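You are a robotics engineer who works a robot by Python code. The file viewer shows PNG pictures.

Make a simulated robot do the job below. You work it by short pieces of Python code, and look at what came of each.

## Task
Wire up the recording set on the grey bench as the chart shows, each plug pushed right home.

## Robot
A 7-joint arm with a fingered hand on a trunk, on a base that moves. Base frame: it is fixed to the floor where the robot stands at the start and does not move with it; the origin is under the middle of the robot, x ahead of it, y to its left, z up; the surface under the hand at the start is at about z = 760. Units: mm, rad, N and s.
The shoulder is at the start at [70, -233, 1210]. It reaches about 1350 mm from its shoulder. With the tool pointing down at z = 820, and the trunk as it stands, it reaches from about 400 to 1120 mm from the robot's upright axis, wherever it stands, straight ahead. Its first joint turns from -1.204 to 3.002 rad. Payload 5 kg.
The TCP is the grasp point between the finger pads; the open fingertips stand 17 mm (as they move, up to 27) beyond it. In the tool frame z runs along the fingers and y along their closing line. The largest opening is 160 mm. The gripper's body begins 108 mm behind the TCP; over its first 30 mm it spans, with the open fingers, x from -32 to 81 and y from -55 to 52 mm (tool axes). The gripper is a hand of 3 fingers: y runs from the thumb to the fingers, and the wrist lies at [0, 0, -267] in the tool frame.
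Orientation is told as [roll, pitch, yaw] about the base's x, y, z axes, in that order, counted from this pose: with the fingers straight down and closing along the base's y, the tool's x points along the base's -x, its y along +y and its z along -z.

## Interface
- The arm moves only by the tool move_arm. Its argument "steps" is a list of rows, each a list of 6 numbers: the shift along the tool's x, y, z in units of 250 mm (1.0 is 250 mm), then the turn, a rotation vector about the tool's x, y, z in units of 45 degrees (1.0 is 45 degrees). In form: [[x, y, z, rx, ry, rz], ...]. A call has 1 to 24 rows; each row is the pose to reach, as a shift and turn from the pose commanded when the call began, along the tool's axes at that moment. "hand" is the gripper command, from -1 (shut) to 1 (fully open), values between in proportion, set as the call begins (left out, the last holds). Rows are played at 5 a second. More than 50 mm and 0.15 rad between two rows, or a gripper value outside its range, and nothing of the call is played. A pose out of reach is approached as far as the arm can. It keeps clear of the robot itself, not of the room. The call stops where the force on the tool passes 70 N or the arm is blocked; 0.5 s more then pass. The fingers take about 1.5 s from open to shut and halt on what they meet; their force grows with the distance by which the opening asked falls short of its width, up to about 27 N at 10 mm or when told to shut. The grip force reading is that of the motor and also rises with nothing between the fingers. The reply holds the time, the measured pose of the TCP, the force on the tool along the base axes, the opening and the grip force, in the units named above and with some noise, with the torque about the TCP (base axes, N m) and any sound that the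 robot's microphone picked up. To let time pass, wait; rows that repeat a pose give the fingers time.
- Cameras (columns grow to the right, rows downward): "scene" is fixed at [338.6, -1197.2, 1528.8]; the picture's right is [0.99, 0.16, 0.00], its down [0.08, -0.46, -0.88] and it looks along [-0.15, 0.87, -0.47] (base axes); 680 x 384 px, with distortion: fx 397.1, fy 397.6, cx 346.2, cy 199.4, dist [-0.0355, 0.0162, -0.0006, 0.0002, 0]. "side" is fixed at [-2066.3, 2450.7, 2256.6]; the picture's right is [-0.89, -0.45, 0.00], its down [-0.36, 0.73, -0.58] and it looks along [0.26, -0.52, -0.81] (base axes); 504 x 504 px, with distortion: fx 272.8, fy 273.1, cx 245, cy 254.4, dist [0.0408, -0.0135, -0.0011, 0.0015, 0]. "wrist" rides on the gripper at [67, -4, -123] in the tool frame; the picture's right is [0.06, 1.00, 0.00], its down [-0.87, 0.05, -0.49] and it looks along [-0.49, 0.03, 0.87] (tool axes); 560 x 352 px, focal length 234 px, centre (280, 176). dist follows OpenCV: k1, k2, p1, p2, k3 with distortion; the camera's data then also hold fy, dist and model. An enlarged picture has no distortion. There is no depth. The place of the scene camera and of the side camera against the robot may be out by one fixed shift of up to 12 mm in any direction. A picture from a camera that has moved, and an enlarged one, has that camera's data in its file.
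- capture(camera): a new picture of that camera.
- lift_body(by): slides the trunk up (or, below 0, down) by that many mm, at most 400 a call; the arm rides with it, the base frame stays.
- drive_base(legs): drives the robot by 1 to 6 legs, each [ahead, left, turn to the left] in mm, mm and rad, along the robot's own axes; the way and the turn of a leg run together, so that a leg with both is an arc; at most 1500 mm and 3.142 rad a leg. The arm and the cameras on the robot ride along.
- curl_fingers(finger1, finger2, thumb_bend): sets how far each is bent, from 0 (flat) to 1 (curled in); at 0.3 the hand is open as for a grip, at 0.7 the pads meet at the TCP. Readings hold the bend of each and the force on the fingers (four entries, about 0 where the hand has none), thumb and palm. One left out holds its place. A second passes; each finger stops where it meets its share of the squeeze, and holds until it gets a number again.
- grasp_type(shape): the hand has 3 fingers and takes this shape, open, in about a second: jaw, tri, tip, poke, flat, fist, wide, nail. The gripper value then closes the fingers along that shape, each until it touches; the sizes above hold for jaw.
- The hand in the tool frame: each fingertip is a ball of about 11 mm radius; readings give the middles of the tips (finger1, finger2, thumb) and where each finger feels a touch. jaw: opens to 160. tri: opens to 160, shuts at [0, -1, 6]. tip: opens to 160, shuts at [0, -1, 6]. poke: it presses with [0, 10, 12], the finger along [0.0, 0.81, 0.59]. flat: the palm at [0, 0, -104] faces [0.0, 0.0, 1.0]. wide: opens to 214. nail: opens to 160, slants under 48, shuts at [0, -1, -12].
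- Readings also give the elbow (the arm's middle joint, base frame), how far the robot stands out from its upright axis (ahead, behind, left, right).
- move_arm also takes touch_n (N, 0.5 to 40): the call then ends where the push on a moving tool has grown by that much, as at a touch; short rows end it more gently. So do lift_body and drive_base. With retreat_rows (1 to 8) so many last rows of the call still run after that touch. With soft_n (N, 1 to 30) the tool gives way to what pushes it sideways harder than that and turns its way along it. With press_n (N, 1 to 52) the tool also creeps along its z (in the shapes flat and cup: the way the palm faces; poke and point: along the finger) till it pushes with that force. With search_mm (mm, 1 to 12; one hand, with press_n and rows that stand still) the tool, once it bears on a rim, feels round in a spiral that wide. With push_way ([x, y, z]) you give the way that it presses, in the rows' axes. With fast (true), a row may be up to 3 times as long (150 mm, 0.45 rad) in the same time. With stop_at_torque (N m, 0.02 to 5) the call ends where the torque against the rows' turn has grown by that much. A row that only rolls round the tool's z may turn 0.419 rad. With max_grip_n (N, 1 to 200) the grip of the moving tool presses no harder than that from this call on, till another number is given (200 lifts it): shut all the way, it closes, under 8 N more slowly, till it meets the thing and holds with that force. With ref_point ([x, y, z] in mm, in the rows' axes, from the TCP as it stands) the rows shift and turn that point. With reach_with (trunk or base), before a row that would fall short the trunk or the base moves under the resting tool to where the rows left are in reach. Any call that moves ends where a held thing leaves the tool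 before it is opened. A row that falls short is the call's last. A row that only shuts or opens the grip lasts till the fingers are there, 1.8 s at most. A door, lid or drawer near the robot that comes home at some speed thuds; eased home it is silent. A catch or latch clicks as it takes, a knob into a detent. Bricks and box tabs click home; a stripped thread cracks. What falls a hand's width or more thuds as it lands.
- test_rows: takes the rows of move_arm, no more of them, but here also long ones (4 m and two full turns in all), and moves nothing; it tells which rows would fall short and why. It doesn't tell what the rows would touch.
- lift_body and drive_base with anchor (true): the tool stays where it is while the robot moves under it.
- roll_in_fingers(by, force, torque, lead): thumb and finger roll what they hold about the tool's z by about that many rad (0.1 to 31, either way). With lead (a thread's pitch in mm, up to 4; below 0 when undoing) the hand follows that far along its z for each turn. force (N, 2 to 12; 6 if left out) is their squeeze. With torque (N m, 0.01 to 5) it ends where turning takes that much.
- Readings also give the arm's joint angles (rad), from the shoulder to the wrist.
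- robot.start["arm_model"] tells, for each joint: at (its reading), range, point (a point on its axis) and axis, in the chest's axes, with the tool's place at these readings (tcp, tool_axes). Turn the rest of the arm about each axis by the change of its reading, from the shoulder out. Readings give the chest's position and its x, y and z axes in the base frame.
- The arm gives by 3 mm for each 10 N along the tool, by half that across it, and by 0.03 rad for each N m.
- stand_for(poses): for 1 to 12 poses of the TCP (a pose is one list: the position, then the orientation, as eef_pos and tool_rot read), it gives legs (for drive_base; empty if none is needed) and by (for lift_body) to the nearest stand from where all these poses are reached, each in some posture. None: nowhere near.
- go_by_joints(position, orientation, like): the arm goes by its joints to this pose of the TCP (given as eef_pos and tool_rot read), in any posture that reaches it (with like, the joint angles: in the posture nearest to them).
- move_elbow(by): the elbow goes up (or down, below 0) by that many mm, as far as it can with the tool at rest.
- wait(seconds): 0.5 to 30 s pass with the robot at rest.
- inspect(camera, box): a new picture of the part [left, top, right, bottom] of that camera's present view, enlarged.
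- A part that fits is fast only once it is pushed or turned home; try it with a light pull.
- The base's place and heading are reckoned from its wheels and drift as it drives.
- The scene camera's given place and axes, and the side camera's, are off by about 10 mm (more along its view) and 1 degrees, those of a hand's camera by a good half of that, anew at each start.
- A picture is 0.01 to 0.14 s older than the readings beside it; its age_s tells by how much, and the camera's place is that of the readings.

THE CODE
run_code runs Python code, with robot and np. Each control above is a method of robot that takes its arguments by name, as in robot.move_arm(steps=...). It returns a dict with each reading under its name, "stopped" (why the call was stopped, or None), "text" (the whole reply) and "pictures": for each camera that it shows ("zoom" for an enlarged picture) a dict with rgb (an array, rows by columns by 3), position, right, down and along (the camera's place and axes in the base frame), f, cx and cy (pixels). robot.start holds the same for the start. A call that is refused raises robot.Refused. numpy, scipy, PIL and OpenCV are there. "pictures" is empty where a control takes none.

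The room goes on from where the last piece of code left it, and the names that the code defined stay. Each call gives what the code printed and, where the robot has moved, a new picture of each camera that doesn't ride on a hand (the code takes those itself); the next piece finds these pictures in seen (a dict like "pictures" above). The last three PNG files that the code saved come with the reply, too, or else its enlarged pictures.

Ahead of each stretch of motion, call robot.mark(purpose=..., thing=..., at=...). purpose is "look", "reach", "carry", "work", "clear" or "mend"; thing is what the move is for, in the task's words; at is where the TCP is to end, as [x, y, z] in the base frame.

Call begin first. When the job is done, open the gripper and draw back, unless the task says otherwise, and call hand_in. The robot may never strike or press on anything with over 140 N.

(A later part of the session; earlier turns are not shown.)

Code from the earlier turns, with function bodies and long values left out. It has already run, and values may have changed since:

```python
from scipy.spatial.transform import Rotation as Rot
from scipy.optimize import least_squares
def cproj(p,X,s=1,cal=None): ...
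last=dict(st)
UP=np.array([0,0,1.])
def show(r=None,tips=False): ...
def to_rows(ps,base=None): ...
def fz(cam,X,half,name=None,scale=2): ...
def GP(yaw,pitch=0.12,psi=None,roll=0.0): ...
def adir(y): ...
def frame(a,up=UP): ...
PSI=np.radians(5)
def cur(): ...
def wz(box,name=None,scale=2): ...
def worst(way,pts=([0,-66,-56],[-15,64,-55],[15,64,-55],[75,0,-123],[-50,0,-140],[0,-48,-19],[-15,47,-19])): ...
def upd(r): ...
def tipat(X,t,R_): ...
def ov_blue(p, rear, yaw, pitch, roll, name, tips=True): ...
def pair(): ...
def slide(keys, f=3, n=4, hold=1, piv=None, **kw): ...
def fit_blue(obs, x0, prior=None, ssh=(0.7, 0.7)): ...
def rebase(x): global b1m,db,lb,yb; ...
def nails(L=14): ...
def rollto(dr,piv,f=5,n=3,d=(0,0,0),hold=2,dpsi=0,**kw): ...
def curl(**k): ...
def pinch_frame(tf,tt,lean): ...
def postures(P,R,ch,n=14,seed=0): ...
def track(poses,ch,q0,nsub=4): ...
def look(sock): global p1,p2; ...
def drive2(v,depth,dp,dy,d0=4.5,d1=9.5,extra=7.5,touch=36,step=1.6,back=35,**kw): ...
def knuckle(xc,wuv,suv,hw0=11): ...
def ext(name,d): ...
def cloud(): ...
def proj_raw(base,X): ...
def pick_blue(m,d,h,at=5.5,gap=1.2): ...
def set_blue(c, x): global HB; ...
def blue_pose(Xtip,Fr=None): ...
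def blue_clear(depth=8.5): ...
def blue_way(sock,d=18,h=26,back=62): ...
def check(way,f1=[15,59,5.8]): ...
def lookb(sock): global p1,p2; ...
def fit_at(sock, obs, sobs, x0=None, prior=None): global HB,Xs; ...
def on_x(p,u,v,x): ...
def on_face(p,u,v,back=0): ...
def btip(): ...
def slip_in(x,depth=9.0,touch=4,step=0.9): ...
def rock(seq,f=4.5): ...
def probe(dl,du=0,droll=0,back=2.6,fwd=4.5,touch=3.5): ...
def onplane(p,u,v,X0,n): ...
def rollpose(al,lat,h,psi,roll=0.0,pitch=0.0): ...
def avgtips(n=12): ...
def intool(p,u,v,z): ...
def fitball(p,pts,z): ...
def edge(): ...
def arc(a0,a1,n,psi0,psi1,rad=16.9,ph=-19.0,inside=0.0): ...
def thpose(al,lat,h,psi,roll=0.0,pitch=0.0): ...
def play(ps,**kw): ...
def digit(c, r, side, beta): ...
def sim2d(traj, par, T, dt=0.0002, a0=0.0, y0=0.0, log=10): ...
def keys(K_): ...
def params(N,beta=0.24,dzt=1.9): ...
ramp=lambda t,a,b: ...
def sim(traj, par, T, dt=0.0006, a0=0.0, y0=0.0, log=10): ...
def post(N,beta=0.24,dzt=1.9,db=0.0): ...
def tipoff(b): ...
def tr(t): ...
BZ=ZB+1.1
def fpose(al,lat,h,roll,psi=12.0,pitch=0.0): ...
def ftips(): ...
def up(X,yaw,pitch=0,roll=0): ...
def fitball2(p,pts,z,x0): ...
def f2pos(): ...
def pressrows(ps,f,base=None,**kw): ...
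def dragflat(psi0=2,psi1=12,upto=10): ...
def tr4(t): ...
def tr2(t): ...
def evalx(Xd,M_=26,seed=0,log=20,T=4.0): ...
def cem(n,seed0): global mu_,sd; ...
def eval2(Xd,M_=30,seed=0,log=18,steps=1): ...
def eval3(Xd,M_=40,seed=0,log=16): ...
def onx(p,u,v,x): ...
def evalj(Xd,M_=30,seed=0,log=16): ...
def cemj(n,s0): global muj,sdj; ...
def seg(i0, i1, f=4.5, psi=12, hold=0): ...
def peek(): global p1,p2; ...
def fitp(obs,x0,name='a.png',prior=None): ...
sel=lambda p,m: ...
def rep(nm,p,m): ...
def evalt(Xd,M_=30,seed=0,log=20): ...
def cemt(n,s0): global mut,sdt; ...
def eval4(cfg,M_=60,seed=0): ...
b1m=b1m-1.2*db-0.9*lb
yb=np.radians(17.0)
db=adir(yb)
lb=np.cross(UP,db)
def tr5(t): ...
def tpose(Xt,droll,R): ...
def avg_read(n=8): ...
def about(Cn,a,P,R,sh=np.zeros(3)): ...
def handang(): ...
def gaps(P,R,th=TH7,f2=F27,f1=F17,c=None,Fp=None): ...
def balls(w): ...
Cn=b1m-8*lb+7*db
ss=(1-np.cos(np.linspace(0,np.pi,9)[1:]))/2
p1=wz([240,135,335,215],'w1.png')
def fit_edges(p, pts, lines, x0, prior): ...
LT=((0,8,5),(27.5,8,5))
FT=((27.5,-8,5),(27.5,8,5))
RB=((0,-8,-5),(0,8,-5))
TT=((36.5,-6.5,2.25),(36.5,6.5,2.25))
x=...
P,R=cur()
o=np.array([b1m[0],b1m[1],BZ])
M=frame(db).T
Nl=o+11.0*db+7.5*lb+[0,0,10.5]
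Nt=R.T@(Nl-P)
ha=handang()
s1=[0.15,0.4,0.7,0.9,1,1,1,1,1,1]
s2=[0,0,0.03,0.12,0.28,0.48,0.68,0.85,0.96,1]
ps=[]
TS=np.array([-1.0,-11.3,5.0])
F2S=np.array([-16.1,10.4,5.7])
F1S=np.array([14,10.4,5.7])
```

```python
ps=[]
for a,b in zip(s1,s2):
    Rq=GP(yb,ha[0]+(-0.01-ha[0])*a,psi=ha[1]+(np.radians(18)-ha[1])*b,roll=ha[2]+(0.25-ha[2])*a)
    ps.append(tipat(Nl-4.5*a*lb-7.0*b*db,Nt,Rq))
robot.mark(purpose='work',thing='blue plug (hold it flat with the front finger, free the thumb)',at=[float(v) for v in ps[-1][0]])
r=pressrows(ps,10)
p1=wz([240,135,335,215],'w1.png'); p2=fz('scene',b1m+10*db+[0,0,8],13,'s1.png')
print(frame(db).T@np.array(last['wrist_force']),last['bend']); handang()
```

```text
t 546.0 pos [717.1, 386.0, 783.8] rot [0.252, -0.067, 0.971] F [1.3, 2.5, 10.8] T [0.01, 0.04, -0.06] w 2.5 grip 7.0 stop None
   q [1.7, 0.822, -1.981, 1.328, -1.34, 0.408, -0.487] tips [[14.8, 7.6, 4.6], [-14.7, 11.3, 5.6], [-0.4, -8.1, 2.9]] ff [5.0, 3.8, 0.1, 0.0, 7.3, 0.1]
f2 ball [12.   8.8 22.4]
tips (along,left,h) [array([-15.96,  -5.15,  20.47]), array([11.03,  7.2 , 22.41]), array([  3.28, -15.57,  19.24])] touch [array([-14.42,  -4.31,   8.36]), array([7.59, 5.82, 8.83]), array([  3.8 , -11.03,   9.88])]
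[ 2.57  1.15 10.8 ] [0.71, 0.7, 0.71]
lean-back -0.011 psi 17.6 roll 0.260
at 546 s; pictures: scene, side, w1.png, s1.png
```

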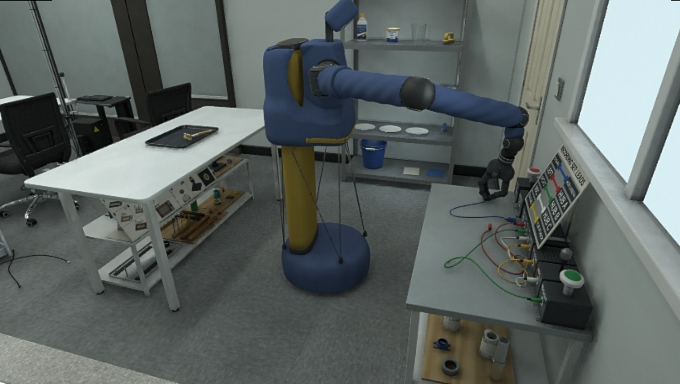

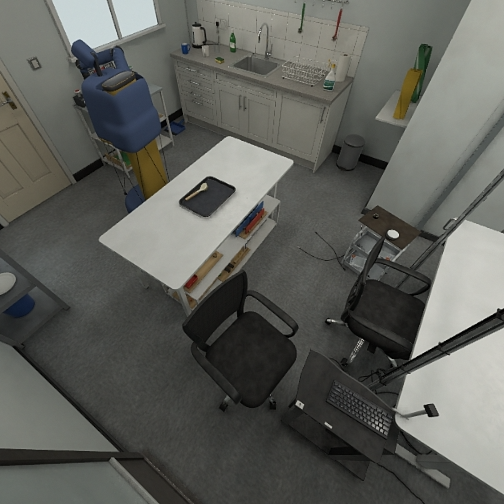

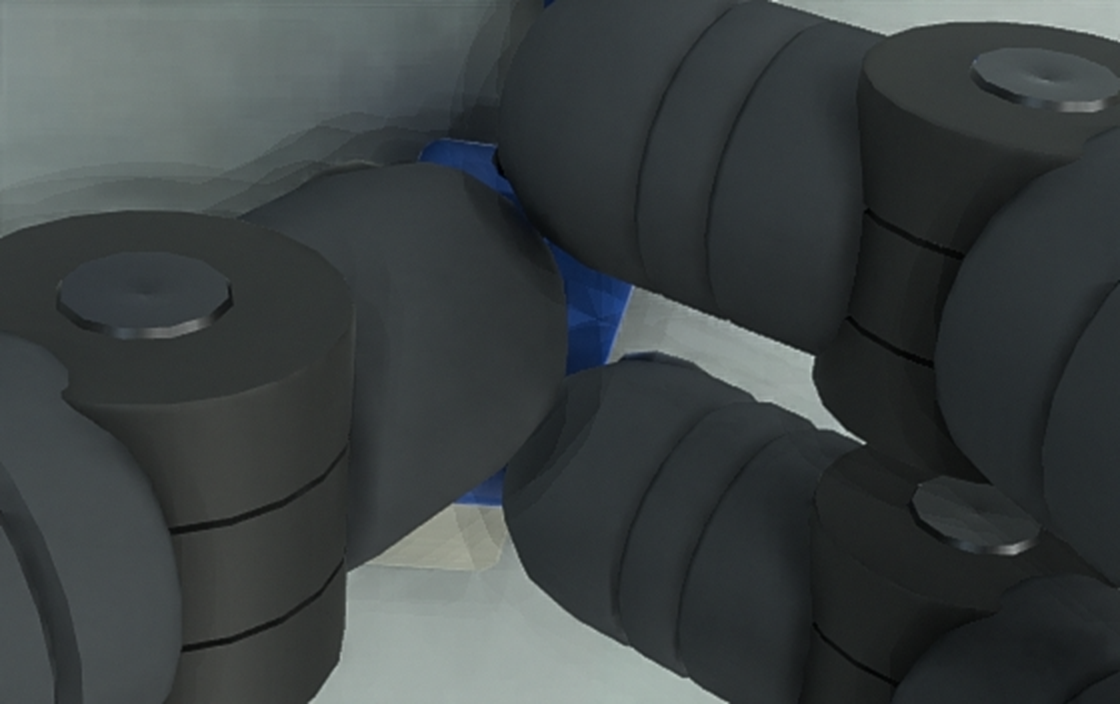

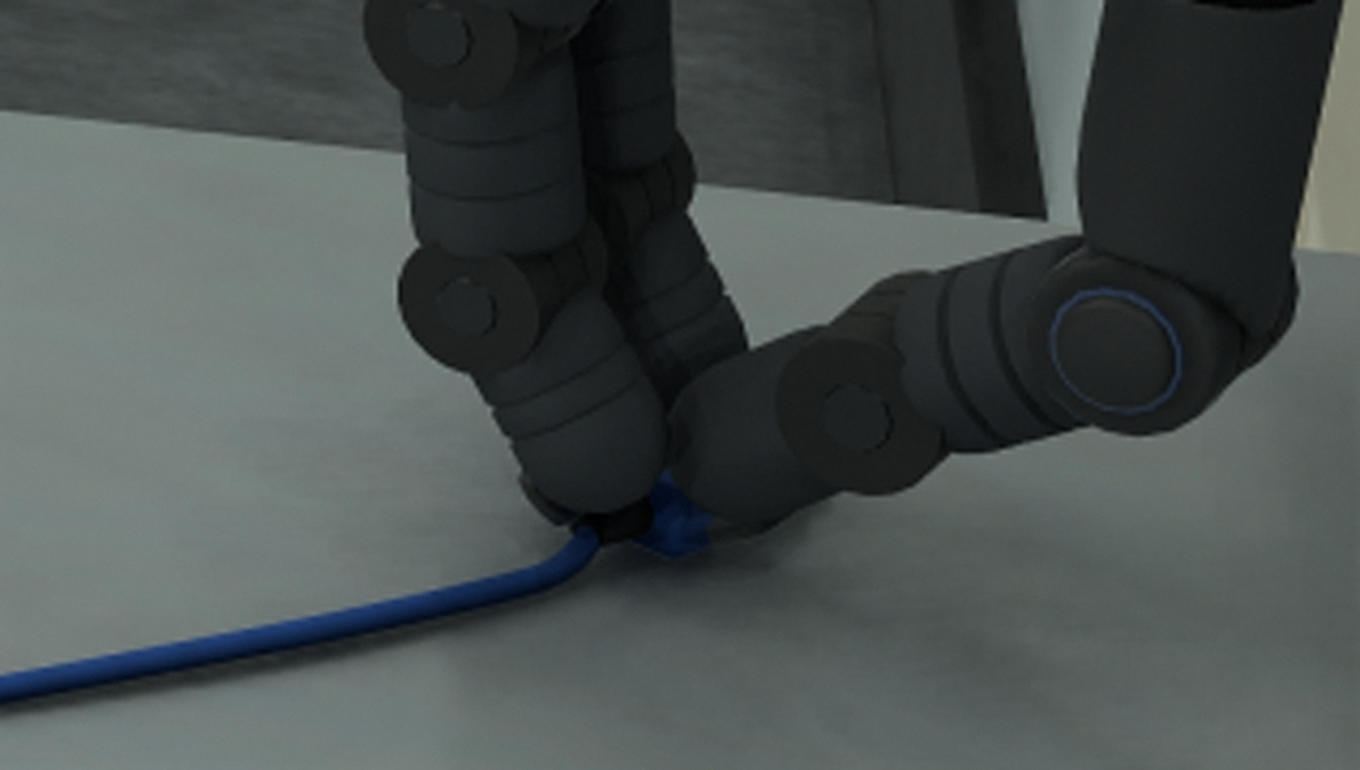

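```python
c,x,Fp=fit_edges(p1,[(428,135,(0,-8,-5)),(493,573,(36.5,6.5,2.25))],[(633,287,*LT),(606,364,*LT),(458,503,*FT),(500,506,*FT),(375,564,*TT),(494,145,*RB)],[-4,-2,-3,yb+0.15,0,0],{2:(-3,0.5),4:(0,0.03),5:(0,0.05)})
rebase(x); print(b1m,np.degrees(yb)); handang(); f2pos(); ftips()
thp=[(567,325),(561,275),(540,228),(505,192),(563,375),(545,418),(515,455)]
f2p=[(503,490),(508,455),(507,525),(520,560),(535,585),(580,373),(610,363)]
f1p=[(498,120),(503,80),(520,42),(545,12),(502,165),(517,200),(545,232)]
fitball2(p1,thp,2.7,[0,-8,11]); fitball2(p1,f2p,5.5,[-15,10,10]); fitball2(p1,f1p,4.6,[15,8,10])
s4=fz('scene',[650,330,765],70,'s1.png')
```

```text
rear [-3.4 -2.9 -3.1] yaw,pitch,roll [43.9  1.  -0.4] res [ 0.  -0.3  0.1  0.   0.1 -0.2 -0.2 -0.3 -0.2  0.3 -0.2  0.6 -0.2]
[712.92 398.57 768.3 ] 43.91201391867664
lean-back 0.013 psi 12.3 roll 0.260
f2 ball [16.4 10.2 22.4]
tips (along,left,h) [array([-12.73,  -1.02,  20.47]), array([15.31,  8.72, 22.41]), array([  5.45, -13.21,  19.24])] touch [array([-11.12,  -0.33,   8.36]), array([11.76,  7.67,  8.83]), array([ 6.39, -8.74,  9.88])]
[-0.9 -8.6 12.4] [-0.12  0.01  0.1  -0.05  0.04  0.04 -0.02]
[-15.4  10.3  10.1] [-0.    0.07 -0.07 -0.06  0.07 -0.   -0.02]
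[14.8  7.7  9.9] [-0.08 -0.    0.01  0.01  0.05  0.06 -0.05]
at 546 s; pictures: a.png, s1.png
```

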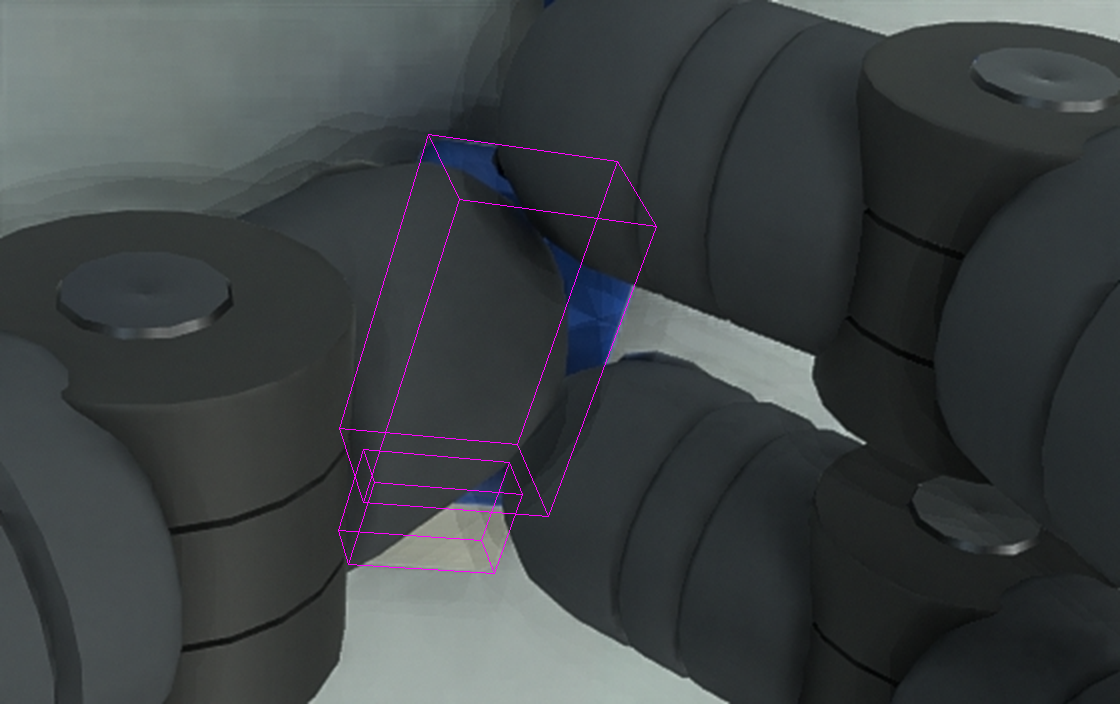

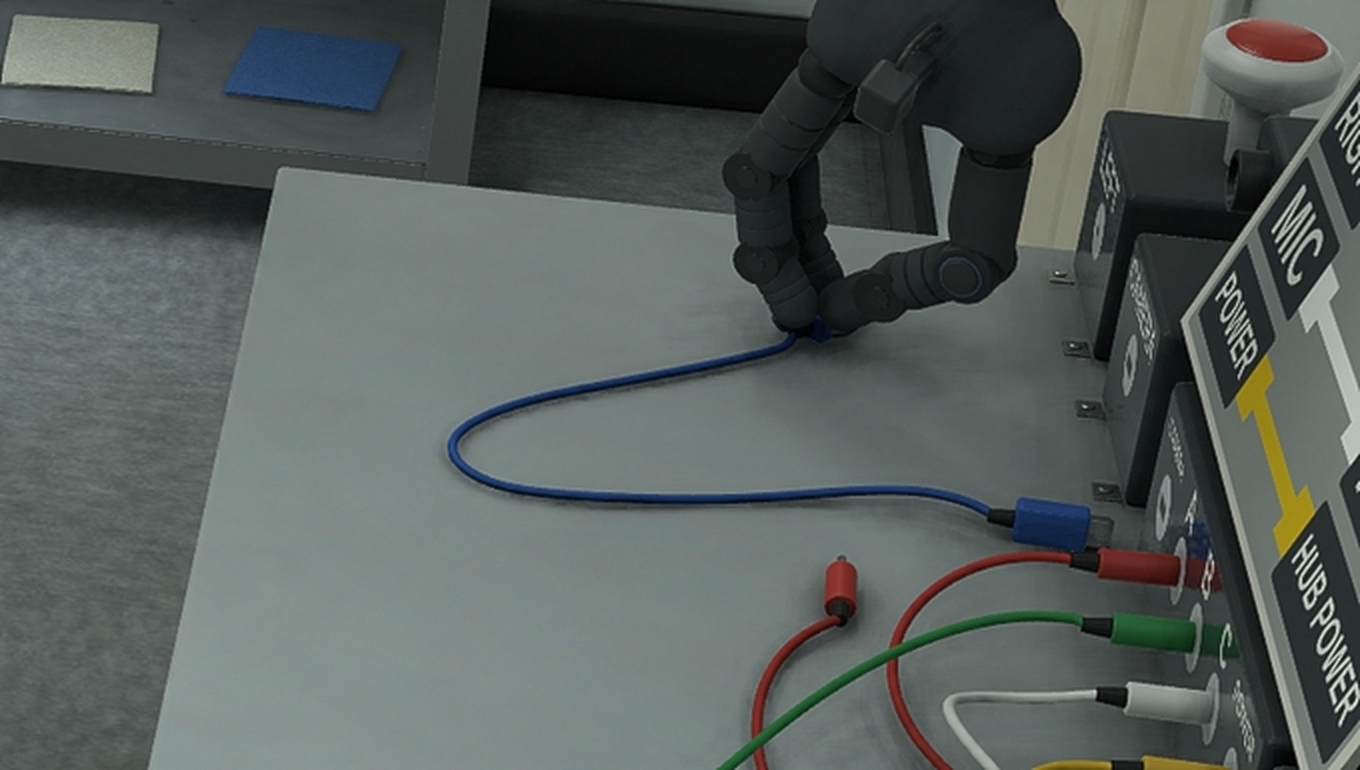

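```python
P,R=cur(); Cb=b1m-10*db
def yawabout(Cb,a,P,R):
    Q=Rot.from_euler('z',a).as_matrix(); return (Cb+Q@(P-Cb),Q@R)
ss=(1-np.cos(np.linspace(0,np.pi,15)[1:]))/2
A_=-np.radians(62)
ps=[yawabout(Cb,A_*s_,P,R) for s_ in ss]
print(robot.test_rows(steps=to_rows(ps))['text']); worst([ps[6],ps[-1]])
print(np.abs(np.diff(np.r_[0,ss])).max()*A_)
robot.mark(purpose='work',thing='blue plug (turn it, held flat, to face the sockets)',at=[float(v) for v in ps[-1][0]])
r=pressrows(ps,11)
Q=Rot.from_euler('z',A_).as_matrix(); b1m=Cb+Q@(b1m-Cb); yb=yb+A_; db=adir(yb); lb=np.cross(UP,db)
p1=wz([240,135,335,215],'w1.png'); p2=fz('scene',b1m-10*db+[0,0,8],22,'s1.png')
print(frame(db).T@np.array(last['wrist_force']),last['bend']); handang(); ftips()
```

```text
every row is in reach
fingertips at the last pose, as now bent (base frame): [[699.0, 379.0, 776.0], [729.0, 379.0, 778.0], [712.0, 361.0, 776.0]]
least gap (centre) 46.1 [0, -66, -56] [780.79 347.22 822.16]
-0.1203954115166667
t 549.0 pos [714.6, 367.8, 783.2] rot [0.257, -0.075, -0.1] F [2.1, 1.8, 9.8] T [0.07, -0.14, 0.06] w 2.5 grip 6.9 stop None
   q [1.569, 1.038, -1.735, 1.553, -1.194, 0.162, 0.618] tips [[14.8, 7.3, 5.1], [-14.6, 13.4, 6.6], [-0.5, -7.6, 1.5]] ff [1.9, 7.0, 0.1, 0.0, 7.2, 0.1]
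f2 ball [  9.6 -20.3  22.3]
tips (along,left,h) [array([-14.42,  -0.32,  19.53]), array([  9.38, -18.55,  21.81]), array([-16.17, -21.89,  20.4 ])] touch [array([-10.5 ,  -6.04,  10.53]), array([ 11.29, -20.42,  10.36]), array([-12.47, -17.9 ,  11.5 ])]
[1.44 2.36 9.8 ] [0.71, 0.69, 0.71]
lean-back 0.016 psi 13.1 roll 0.265
tips (along,left,h) [array([-11.79,  -4.05,  19.53]), array([15.48,  8.4 , 21.81]), array([  6.43, -15.72,  20.4 ])] touch [array([-4.91, -3.28, 10.53]), array([18.03,  9.21, 10.36]), array([  4.64, -10.59,  11.5 ])]
at 549 s; pictures: scene, side, w1.png, s1.png
```

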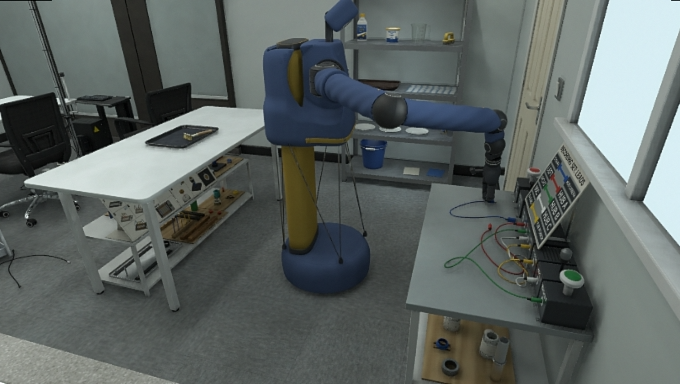

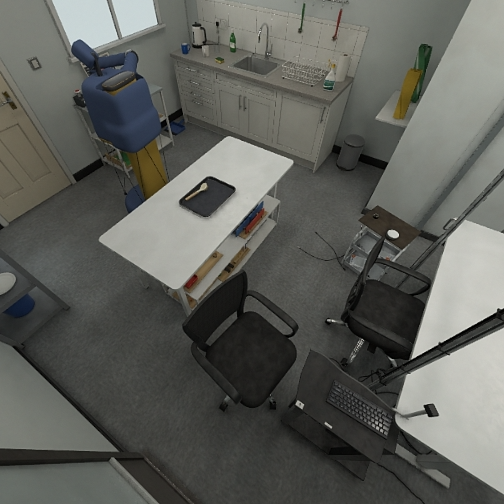

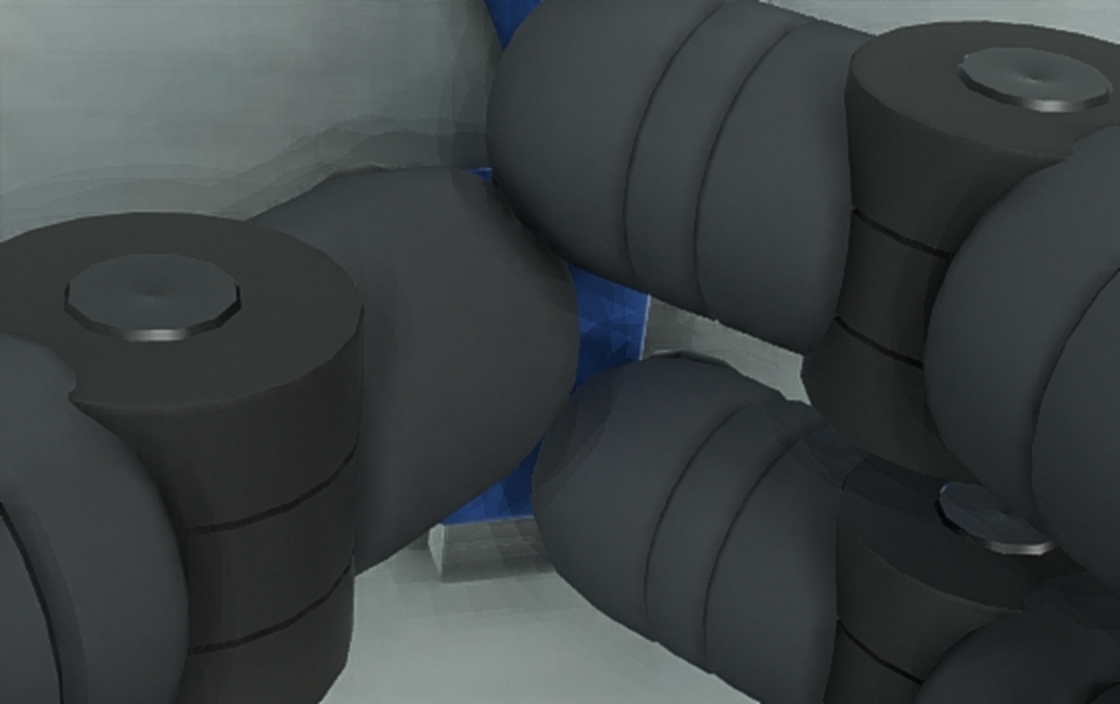

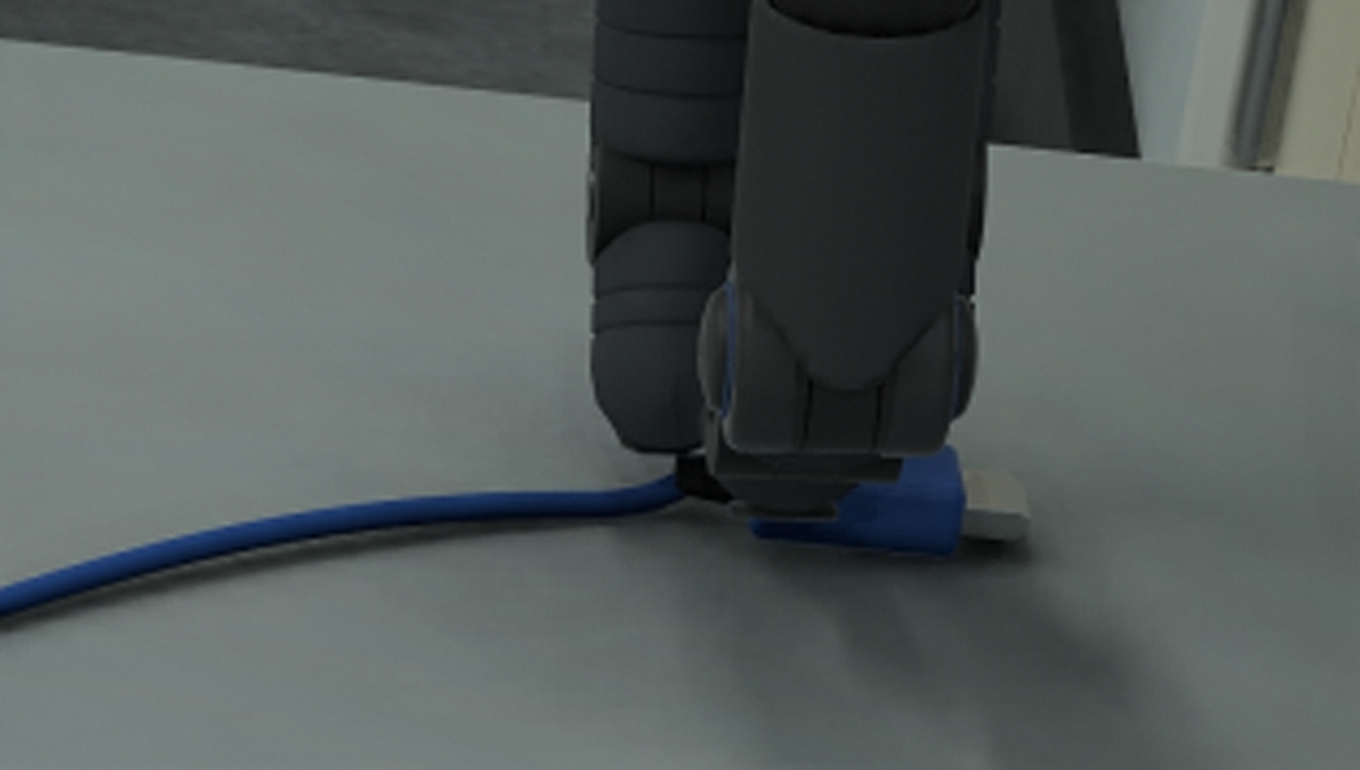

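```python
c,x,Fp=fit_edges(p1,[(442,583,(36.5,-6.5,2.25))],[(648,295,*LT),(641,360,*LT),(447,525,*FT),(532,517,*FT),(552,571,*TT),(480,168,*RB)],[0,0,-3,yb+0.2,0,0],{2:(-3,0.5),4:(0,0.03),5:(0,0.05)})
rebase(x); print(b1m,np.degrees(yb)); handang(); f2pos(); ftips()
p3=wz(None,'w2.png')
s4=fz('scene',[650,330,765],70,'s1.png')
```

```text
rear [ 2.2 -2.7 -3.1] yaw,pitch,roll [-3.6  1.2  0.5] res [ 0.   0.5  0.1 -0.  -0.1  0.3 -0.2  0.3 -0.1  0.7  0.2]
[716.48 385.3  768.3 ] -3.5633914499190196
lean-back 0.081 psi -0.9 roll 0.253
f2 ball [17.1  6.3 22.3]
tips (along,left,h) [array([-13.89,   2.18,  19.53]), array([15.63,  7.39, 21.81]), array([  0.82, -13.7 ,  20.4 ])] touch [array([-7.03,  1.2 , 10.53]), array([18.3 ,  7.53, 10.36]), array([ 0.38, -8.27, 11.5 ])]
at 549 s; pictures: a.png, w2.png, s1.png
```

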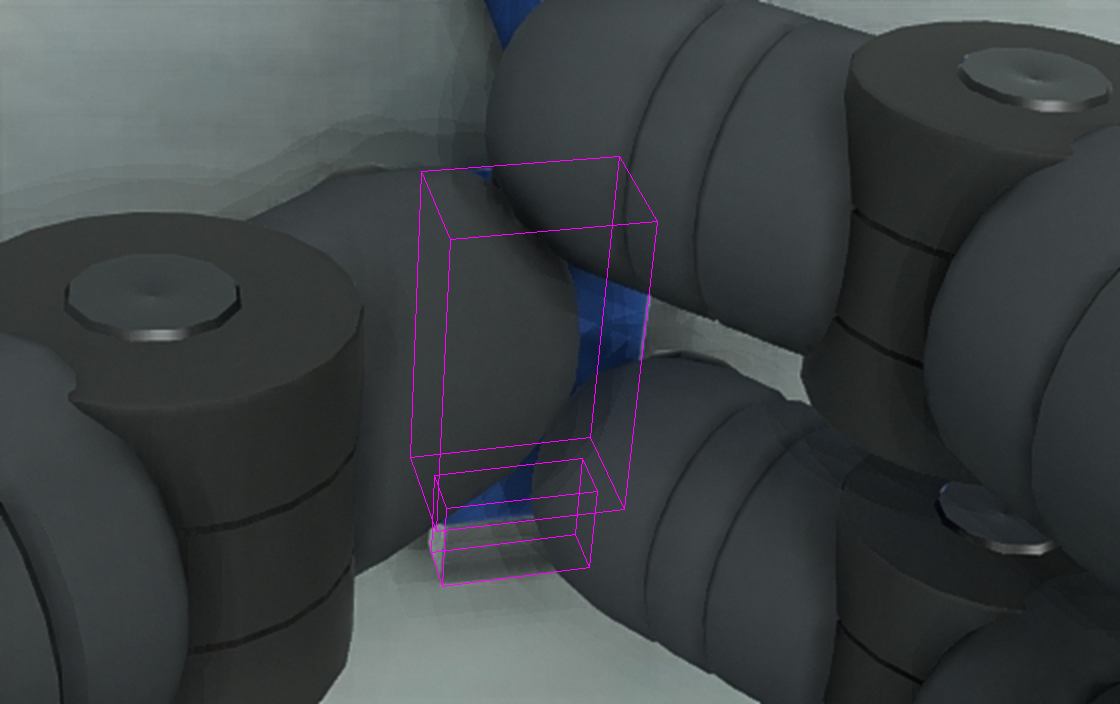

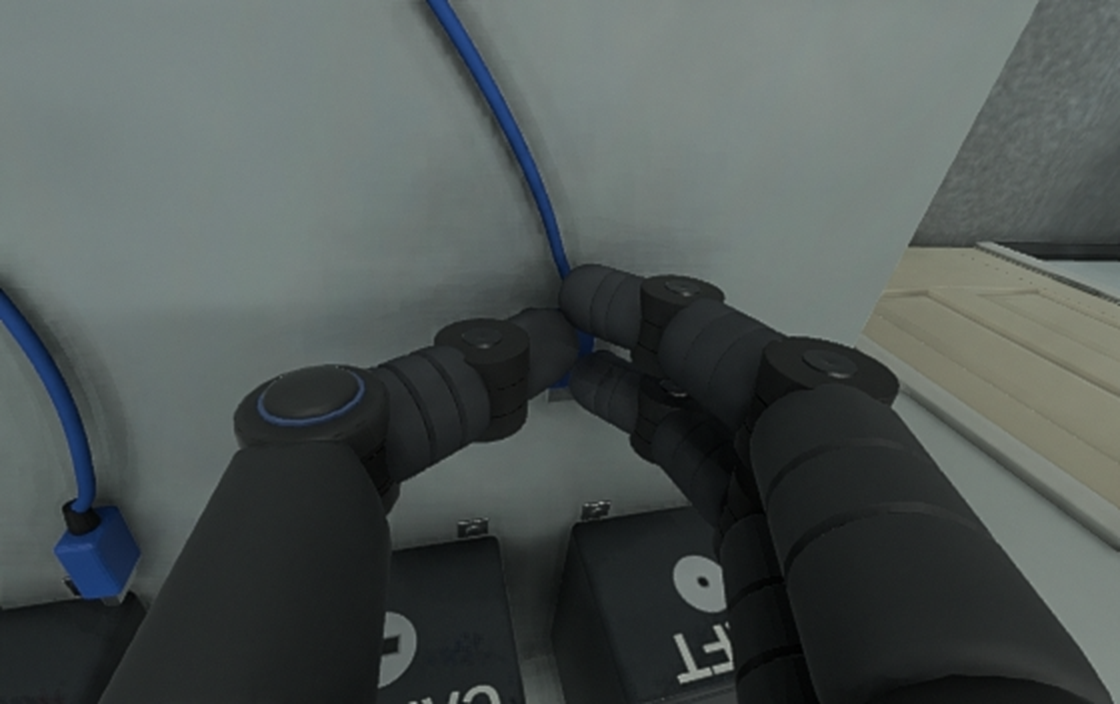

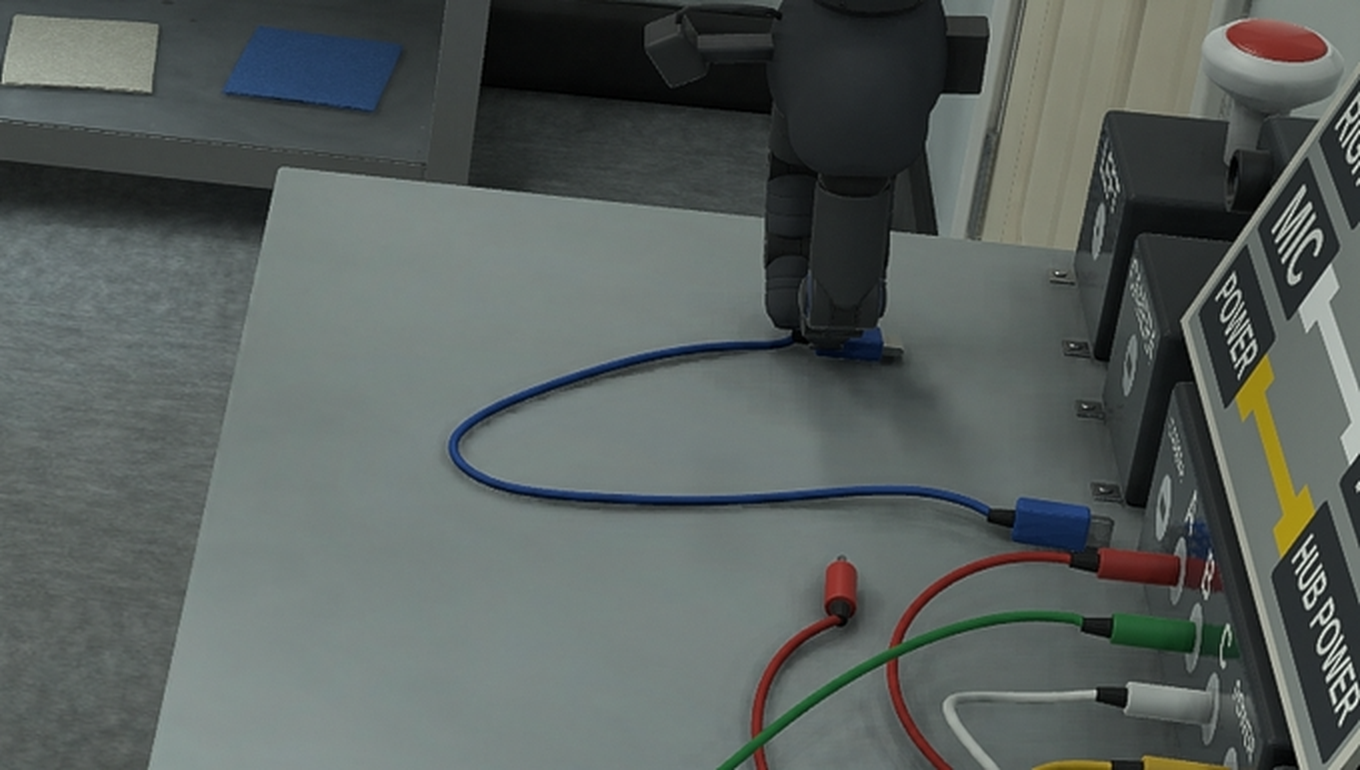

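```python
P,R=cur()
robot.mark(purpose='work',thing='blue plug (ease off; see whether it stays flat)',at=[float(v) for v in P+[0,0,4.5]])
ps=[(P+[0,0,z],R) for z in (1.5,3,4.5,6,7.5)]
r=upd(robot.move_arm(steps=to_rows(ps),max_grip_n=2)); show(); ftips(); print('rose',cur()[0]-P)
p1=wz([240,135,335,215],'w1.png'); p2=fz('scene',b1m+5*db+[0,0,4],12,'s1.png')
```

```text
t 550.2 pos [712.9, 368.0, 787.7] rot [0.248, -0.071, -0.107] F [-1.1, 0.8, 1.1] T [0.0, -0.02, 0.05] w 2.4 grip 2.0 stop None
   q [1.574, 1.037, -1.733, 1.557, -1.21, 0.157, 0.632] tips [[14.3, 9.3, 5.5], [-14.2, 10.4, 5.3], [0.0, -11.5, 4.1]] ff [0.1, 1.6, 0.1, 0.0, 0.8, 0.0]
tips (along,left,h) [array([-13.12,   4.34,  23.44]), array([15.29,  4.07, 25.89]), array([  0.46, -16.81,  20.7 ])] touch [None, array([15.59,  4.96, 13.73]), array([ -0.22, -12.84,  11.61])]
rose [0.13 0.04 3.76]
at 550 s; pictures: scene, side, w1.png, s1.png
```

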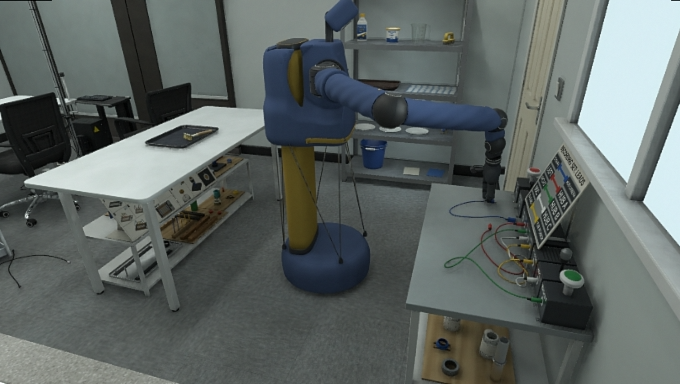

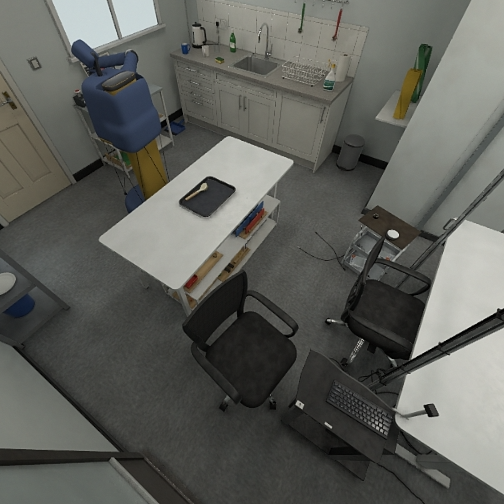

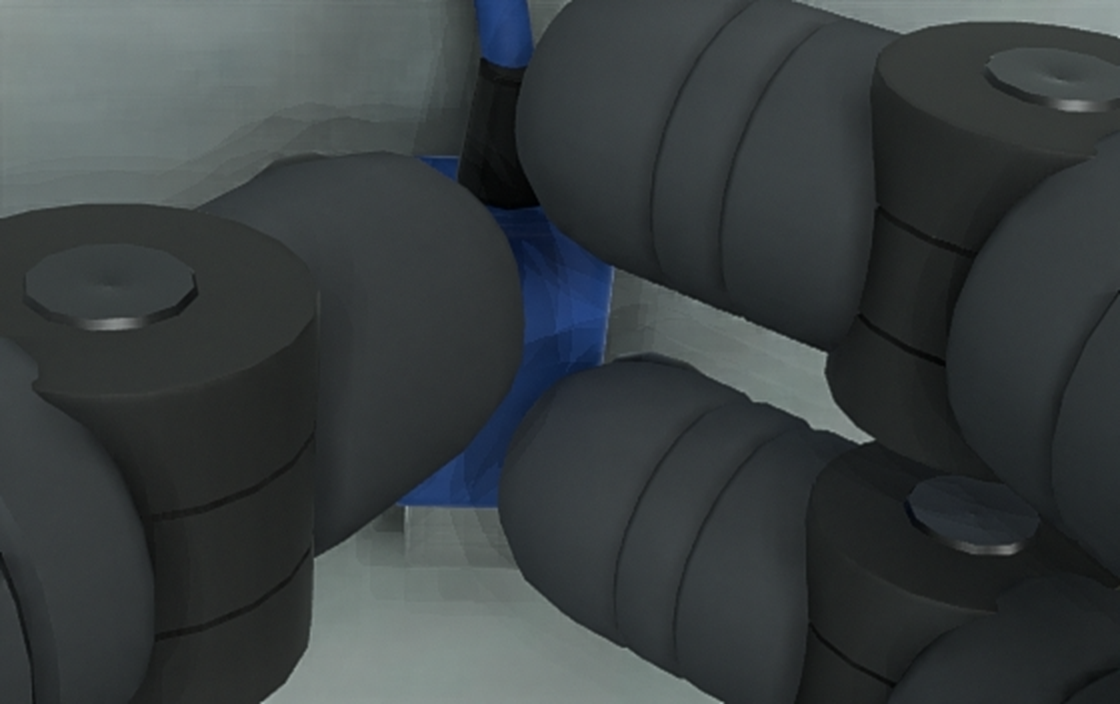

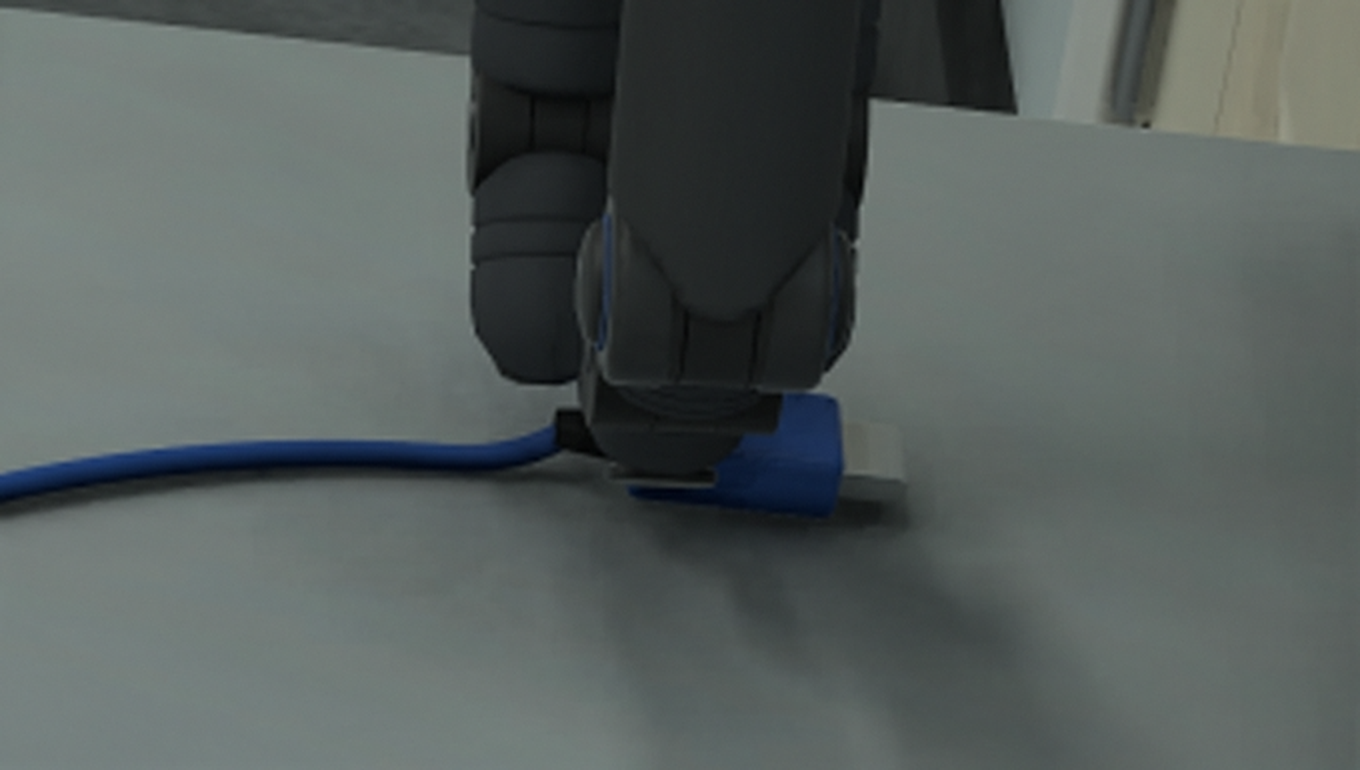

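```python
c,x,Fp=fit_edges(p1,[(405,566,(36.5,-6.5,2.25)),(396,505,(27.5,-8,5))],[(611,268,*LT),(605,360,*LT),(497,507,*FT),(510,568,*TT),(425,157,*RB),(457,156,*RB)],[0,-3,-2,yb,0,0.2],{2:(-1.5,0.8),4:(0,0.05)})
for q in [(0,8,5),(0,-8,5),(0,-8,-5),(27.5,-8,-5),(27.5,8,-5),(27.5,8,5)]: print(q,(frame(db).T@(c+Fp@np.array(q,float)-[b1m[0],b1m[1],BZ])).round(1),end=' ')
```

```text
rear [ 0.6 -1.8 -1.6] yaw,pitch,roll [-4.5  1.5 10.5] res [ 0.4  0.2 -0.4  0.2  0.4 -0.4 -0.   0.1  0.3 -0.  -0.2  0.5]
(0, 8, 5) [ 0.9  5.2 12.6] (0, -8, 5) [  0.6 -10.6   9.7] (0, -8, -5) [ 0.4 -8.7 -0.1] (27.5, -8, -5) [27.8 -9.2 -0.8] (27.5, 8, -5) [28.2  6.5  2.1] (27.5, 8, 5) [28.4  4.7 11.9]
at 550 s; pictures: a.png
```

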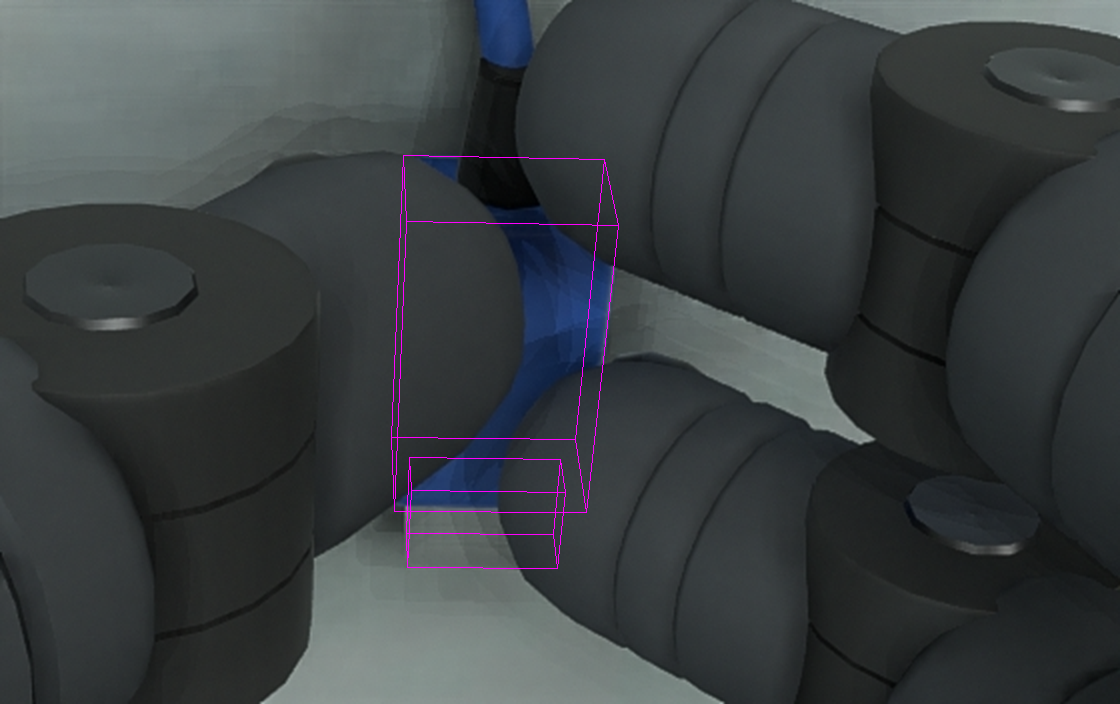

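```python
P,R=cur(); o=np.array([b1m[0],b1m[1],BZ]); M=frame(db).T
Pv=o-8.9*lb; Nl=o+20*db+6.0*lb+[0,0,10]
sa=[0.15,0.45,0.8,1,1,1,1,1,1,1]; sb=[0,0,0,0.1,0.35,0.65,0.9,1,1,1]; sc=[0,0,0,0,0,0,0.15,0.45,0.8,1]
ps=[]
for a,b,c_ in zip(sa,sb,sc):
    Pq,Rq=about(Pv,-0.18*a,P,R)
    Q=Rot.from_rotvec(lb*0.17*b).as_matrix(); Pq,Rq=Nl+Q@(Pq-Nl),Q@Rq
    ps.append((Pq-5*c_*lb+[0,0,-0.8*a],Rq))
for Pq,Rq in [(P,R)]+ps[1::2]: print((M@(Pq+Rq@TS-o)).round(1),(M@(Pq+Rq@F2S-o)).round(1),(M@(Pq+Rq@F1S-o)).round(1))
print(robot.test_rows(steps=to_rows(ps))['text']); worst([ps[-1]])
robot.mark(purpose='work',thing='blue plug (hold it flat with the front finger, free the thumb)',at=[float(v) for v in ps[-1][0]])
r=pressrows(ps,4.5)
p1=wz([240,135,335,215],'w1.png'); p2=fz('scene',b1m+5*db+[0,0,4],12,'s1.png')
print(frame(db).T@np.array(last['wrist_force']),last['bend']); handang()
```

```text
[  1.5 -16.4  19.9] [17.2  4.1 25.6] [-12.8   5.4  23.5]
[  1.5 -14.8  20.1] [17.2  6.1 24.1] [-12.8   7.3  21.9]
[  1.7 -12.7  20.5] [17.4  8.5 22.1] [-12.6   9.4  20.3]
[  2.9 -12.7  22.1] [18.7  8.5 22.3] [-11.4   9.4  23.3]
[  3.7 -15.   23.1] [19.4  6.2 22.4] [-10.5   7.2  25.2]
[  3.7 -17.7  23.1] [19.4  3.5 22.4] [-10.5   4.4  25.2]
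every row is in reach
fingertips at the last pose, as now bent (base frame): [[701.0, 379.0, 784.0], [731.0, 377.0, 781.0], [714.0, 357.0, 783.0]]
least gap (centre) 81.5 [-50, 0, -140] [781.24 363.77 923.79]
t 552.6 pos [715.5, 368.1, 786.6] rot [0.064, 0.092, -0.088] F [0.3, 1.2, 5.2] T [0.03, -0.05, 0.03] w 2.7 grip 2.0 stop None
   q [1.614, 0.878, -1.787, 1.412, -1.431, 0.157, 0.621] tips [[15.7, 10.6, 6.3], [-14.2, 10.4, 5.3], [0.2, -12.9, 3.8]] ff [0.1, 5.1, 0.0, 0.0, 0.4, 0.1]
f2 ball [18.6  6.1 20.7]
tips (along,left,h) [array([-13.18,   5.07,  23.19]), array([16.67,  4.02, 21.4 ]), array([  1.72, -18.94,  22.74])] touch [None, array([16.88,  1.2 , 10.52]), None]
[0.22 1.22 5.2 ] [0.7, 0.7, 0.69]
lean-back -0.091 psi -1.9 roll 0.067
at 553 s; pictures: scene, side, w1.png, s1.png
```

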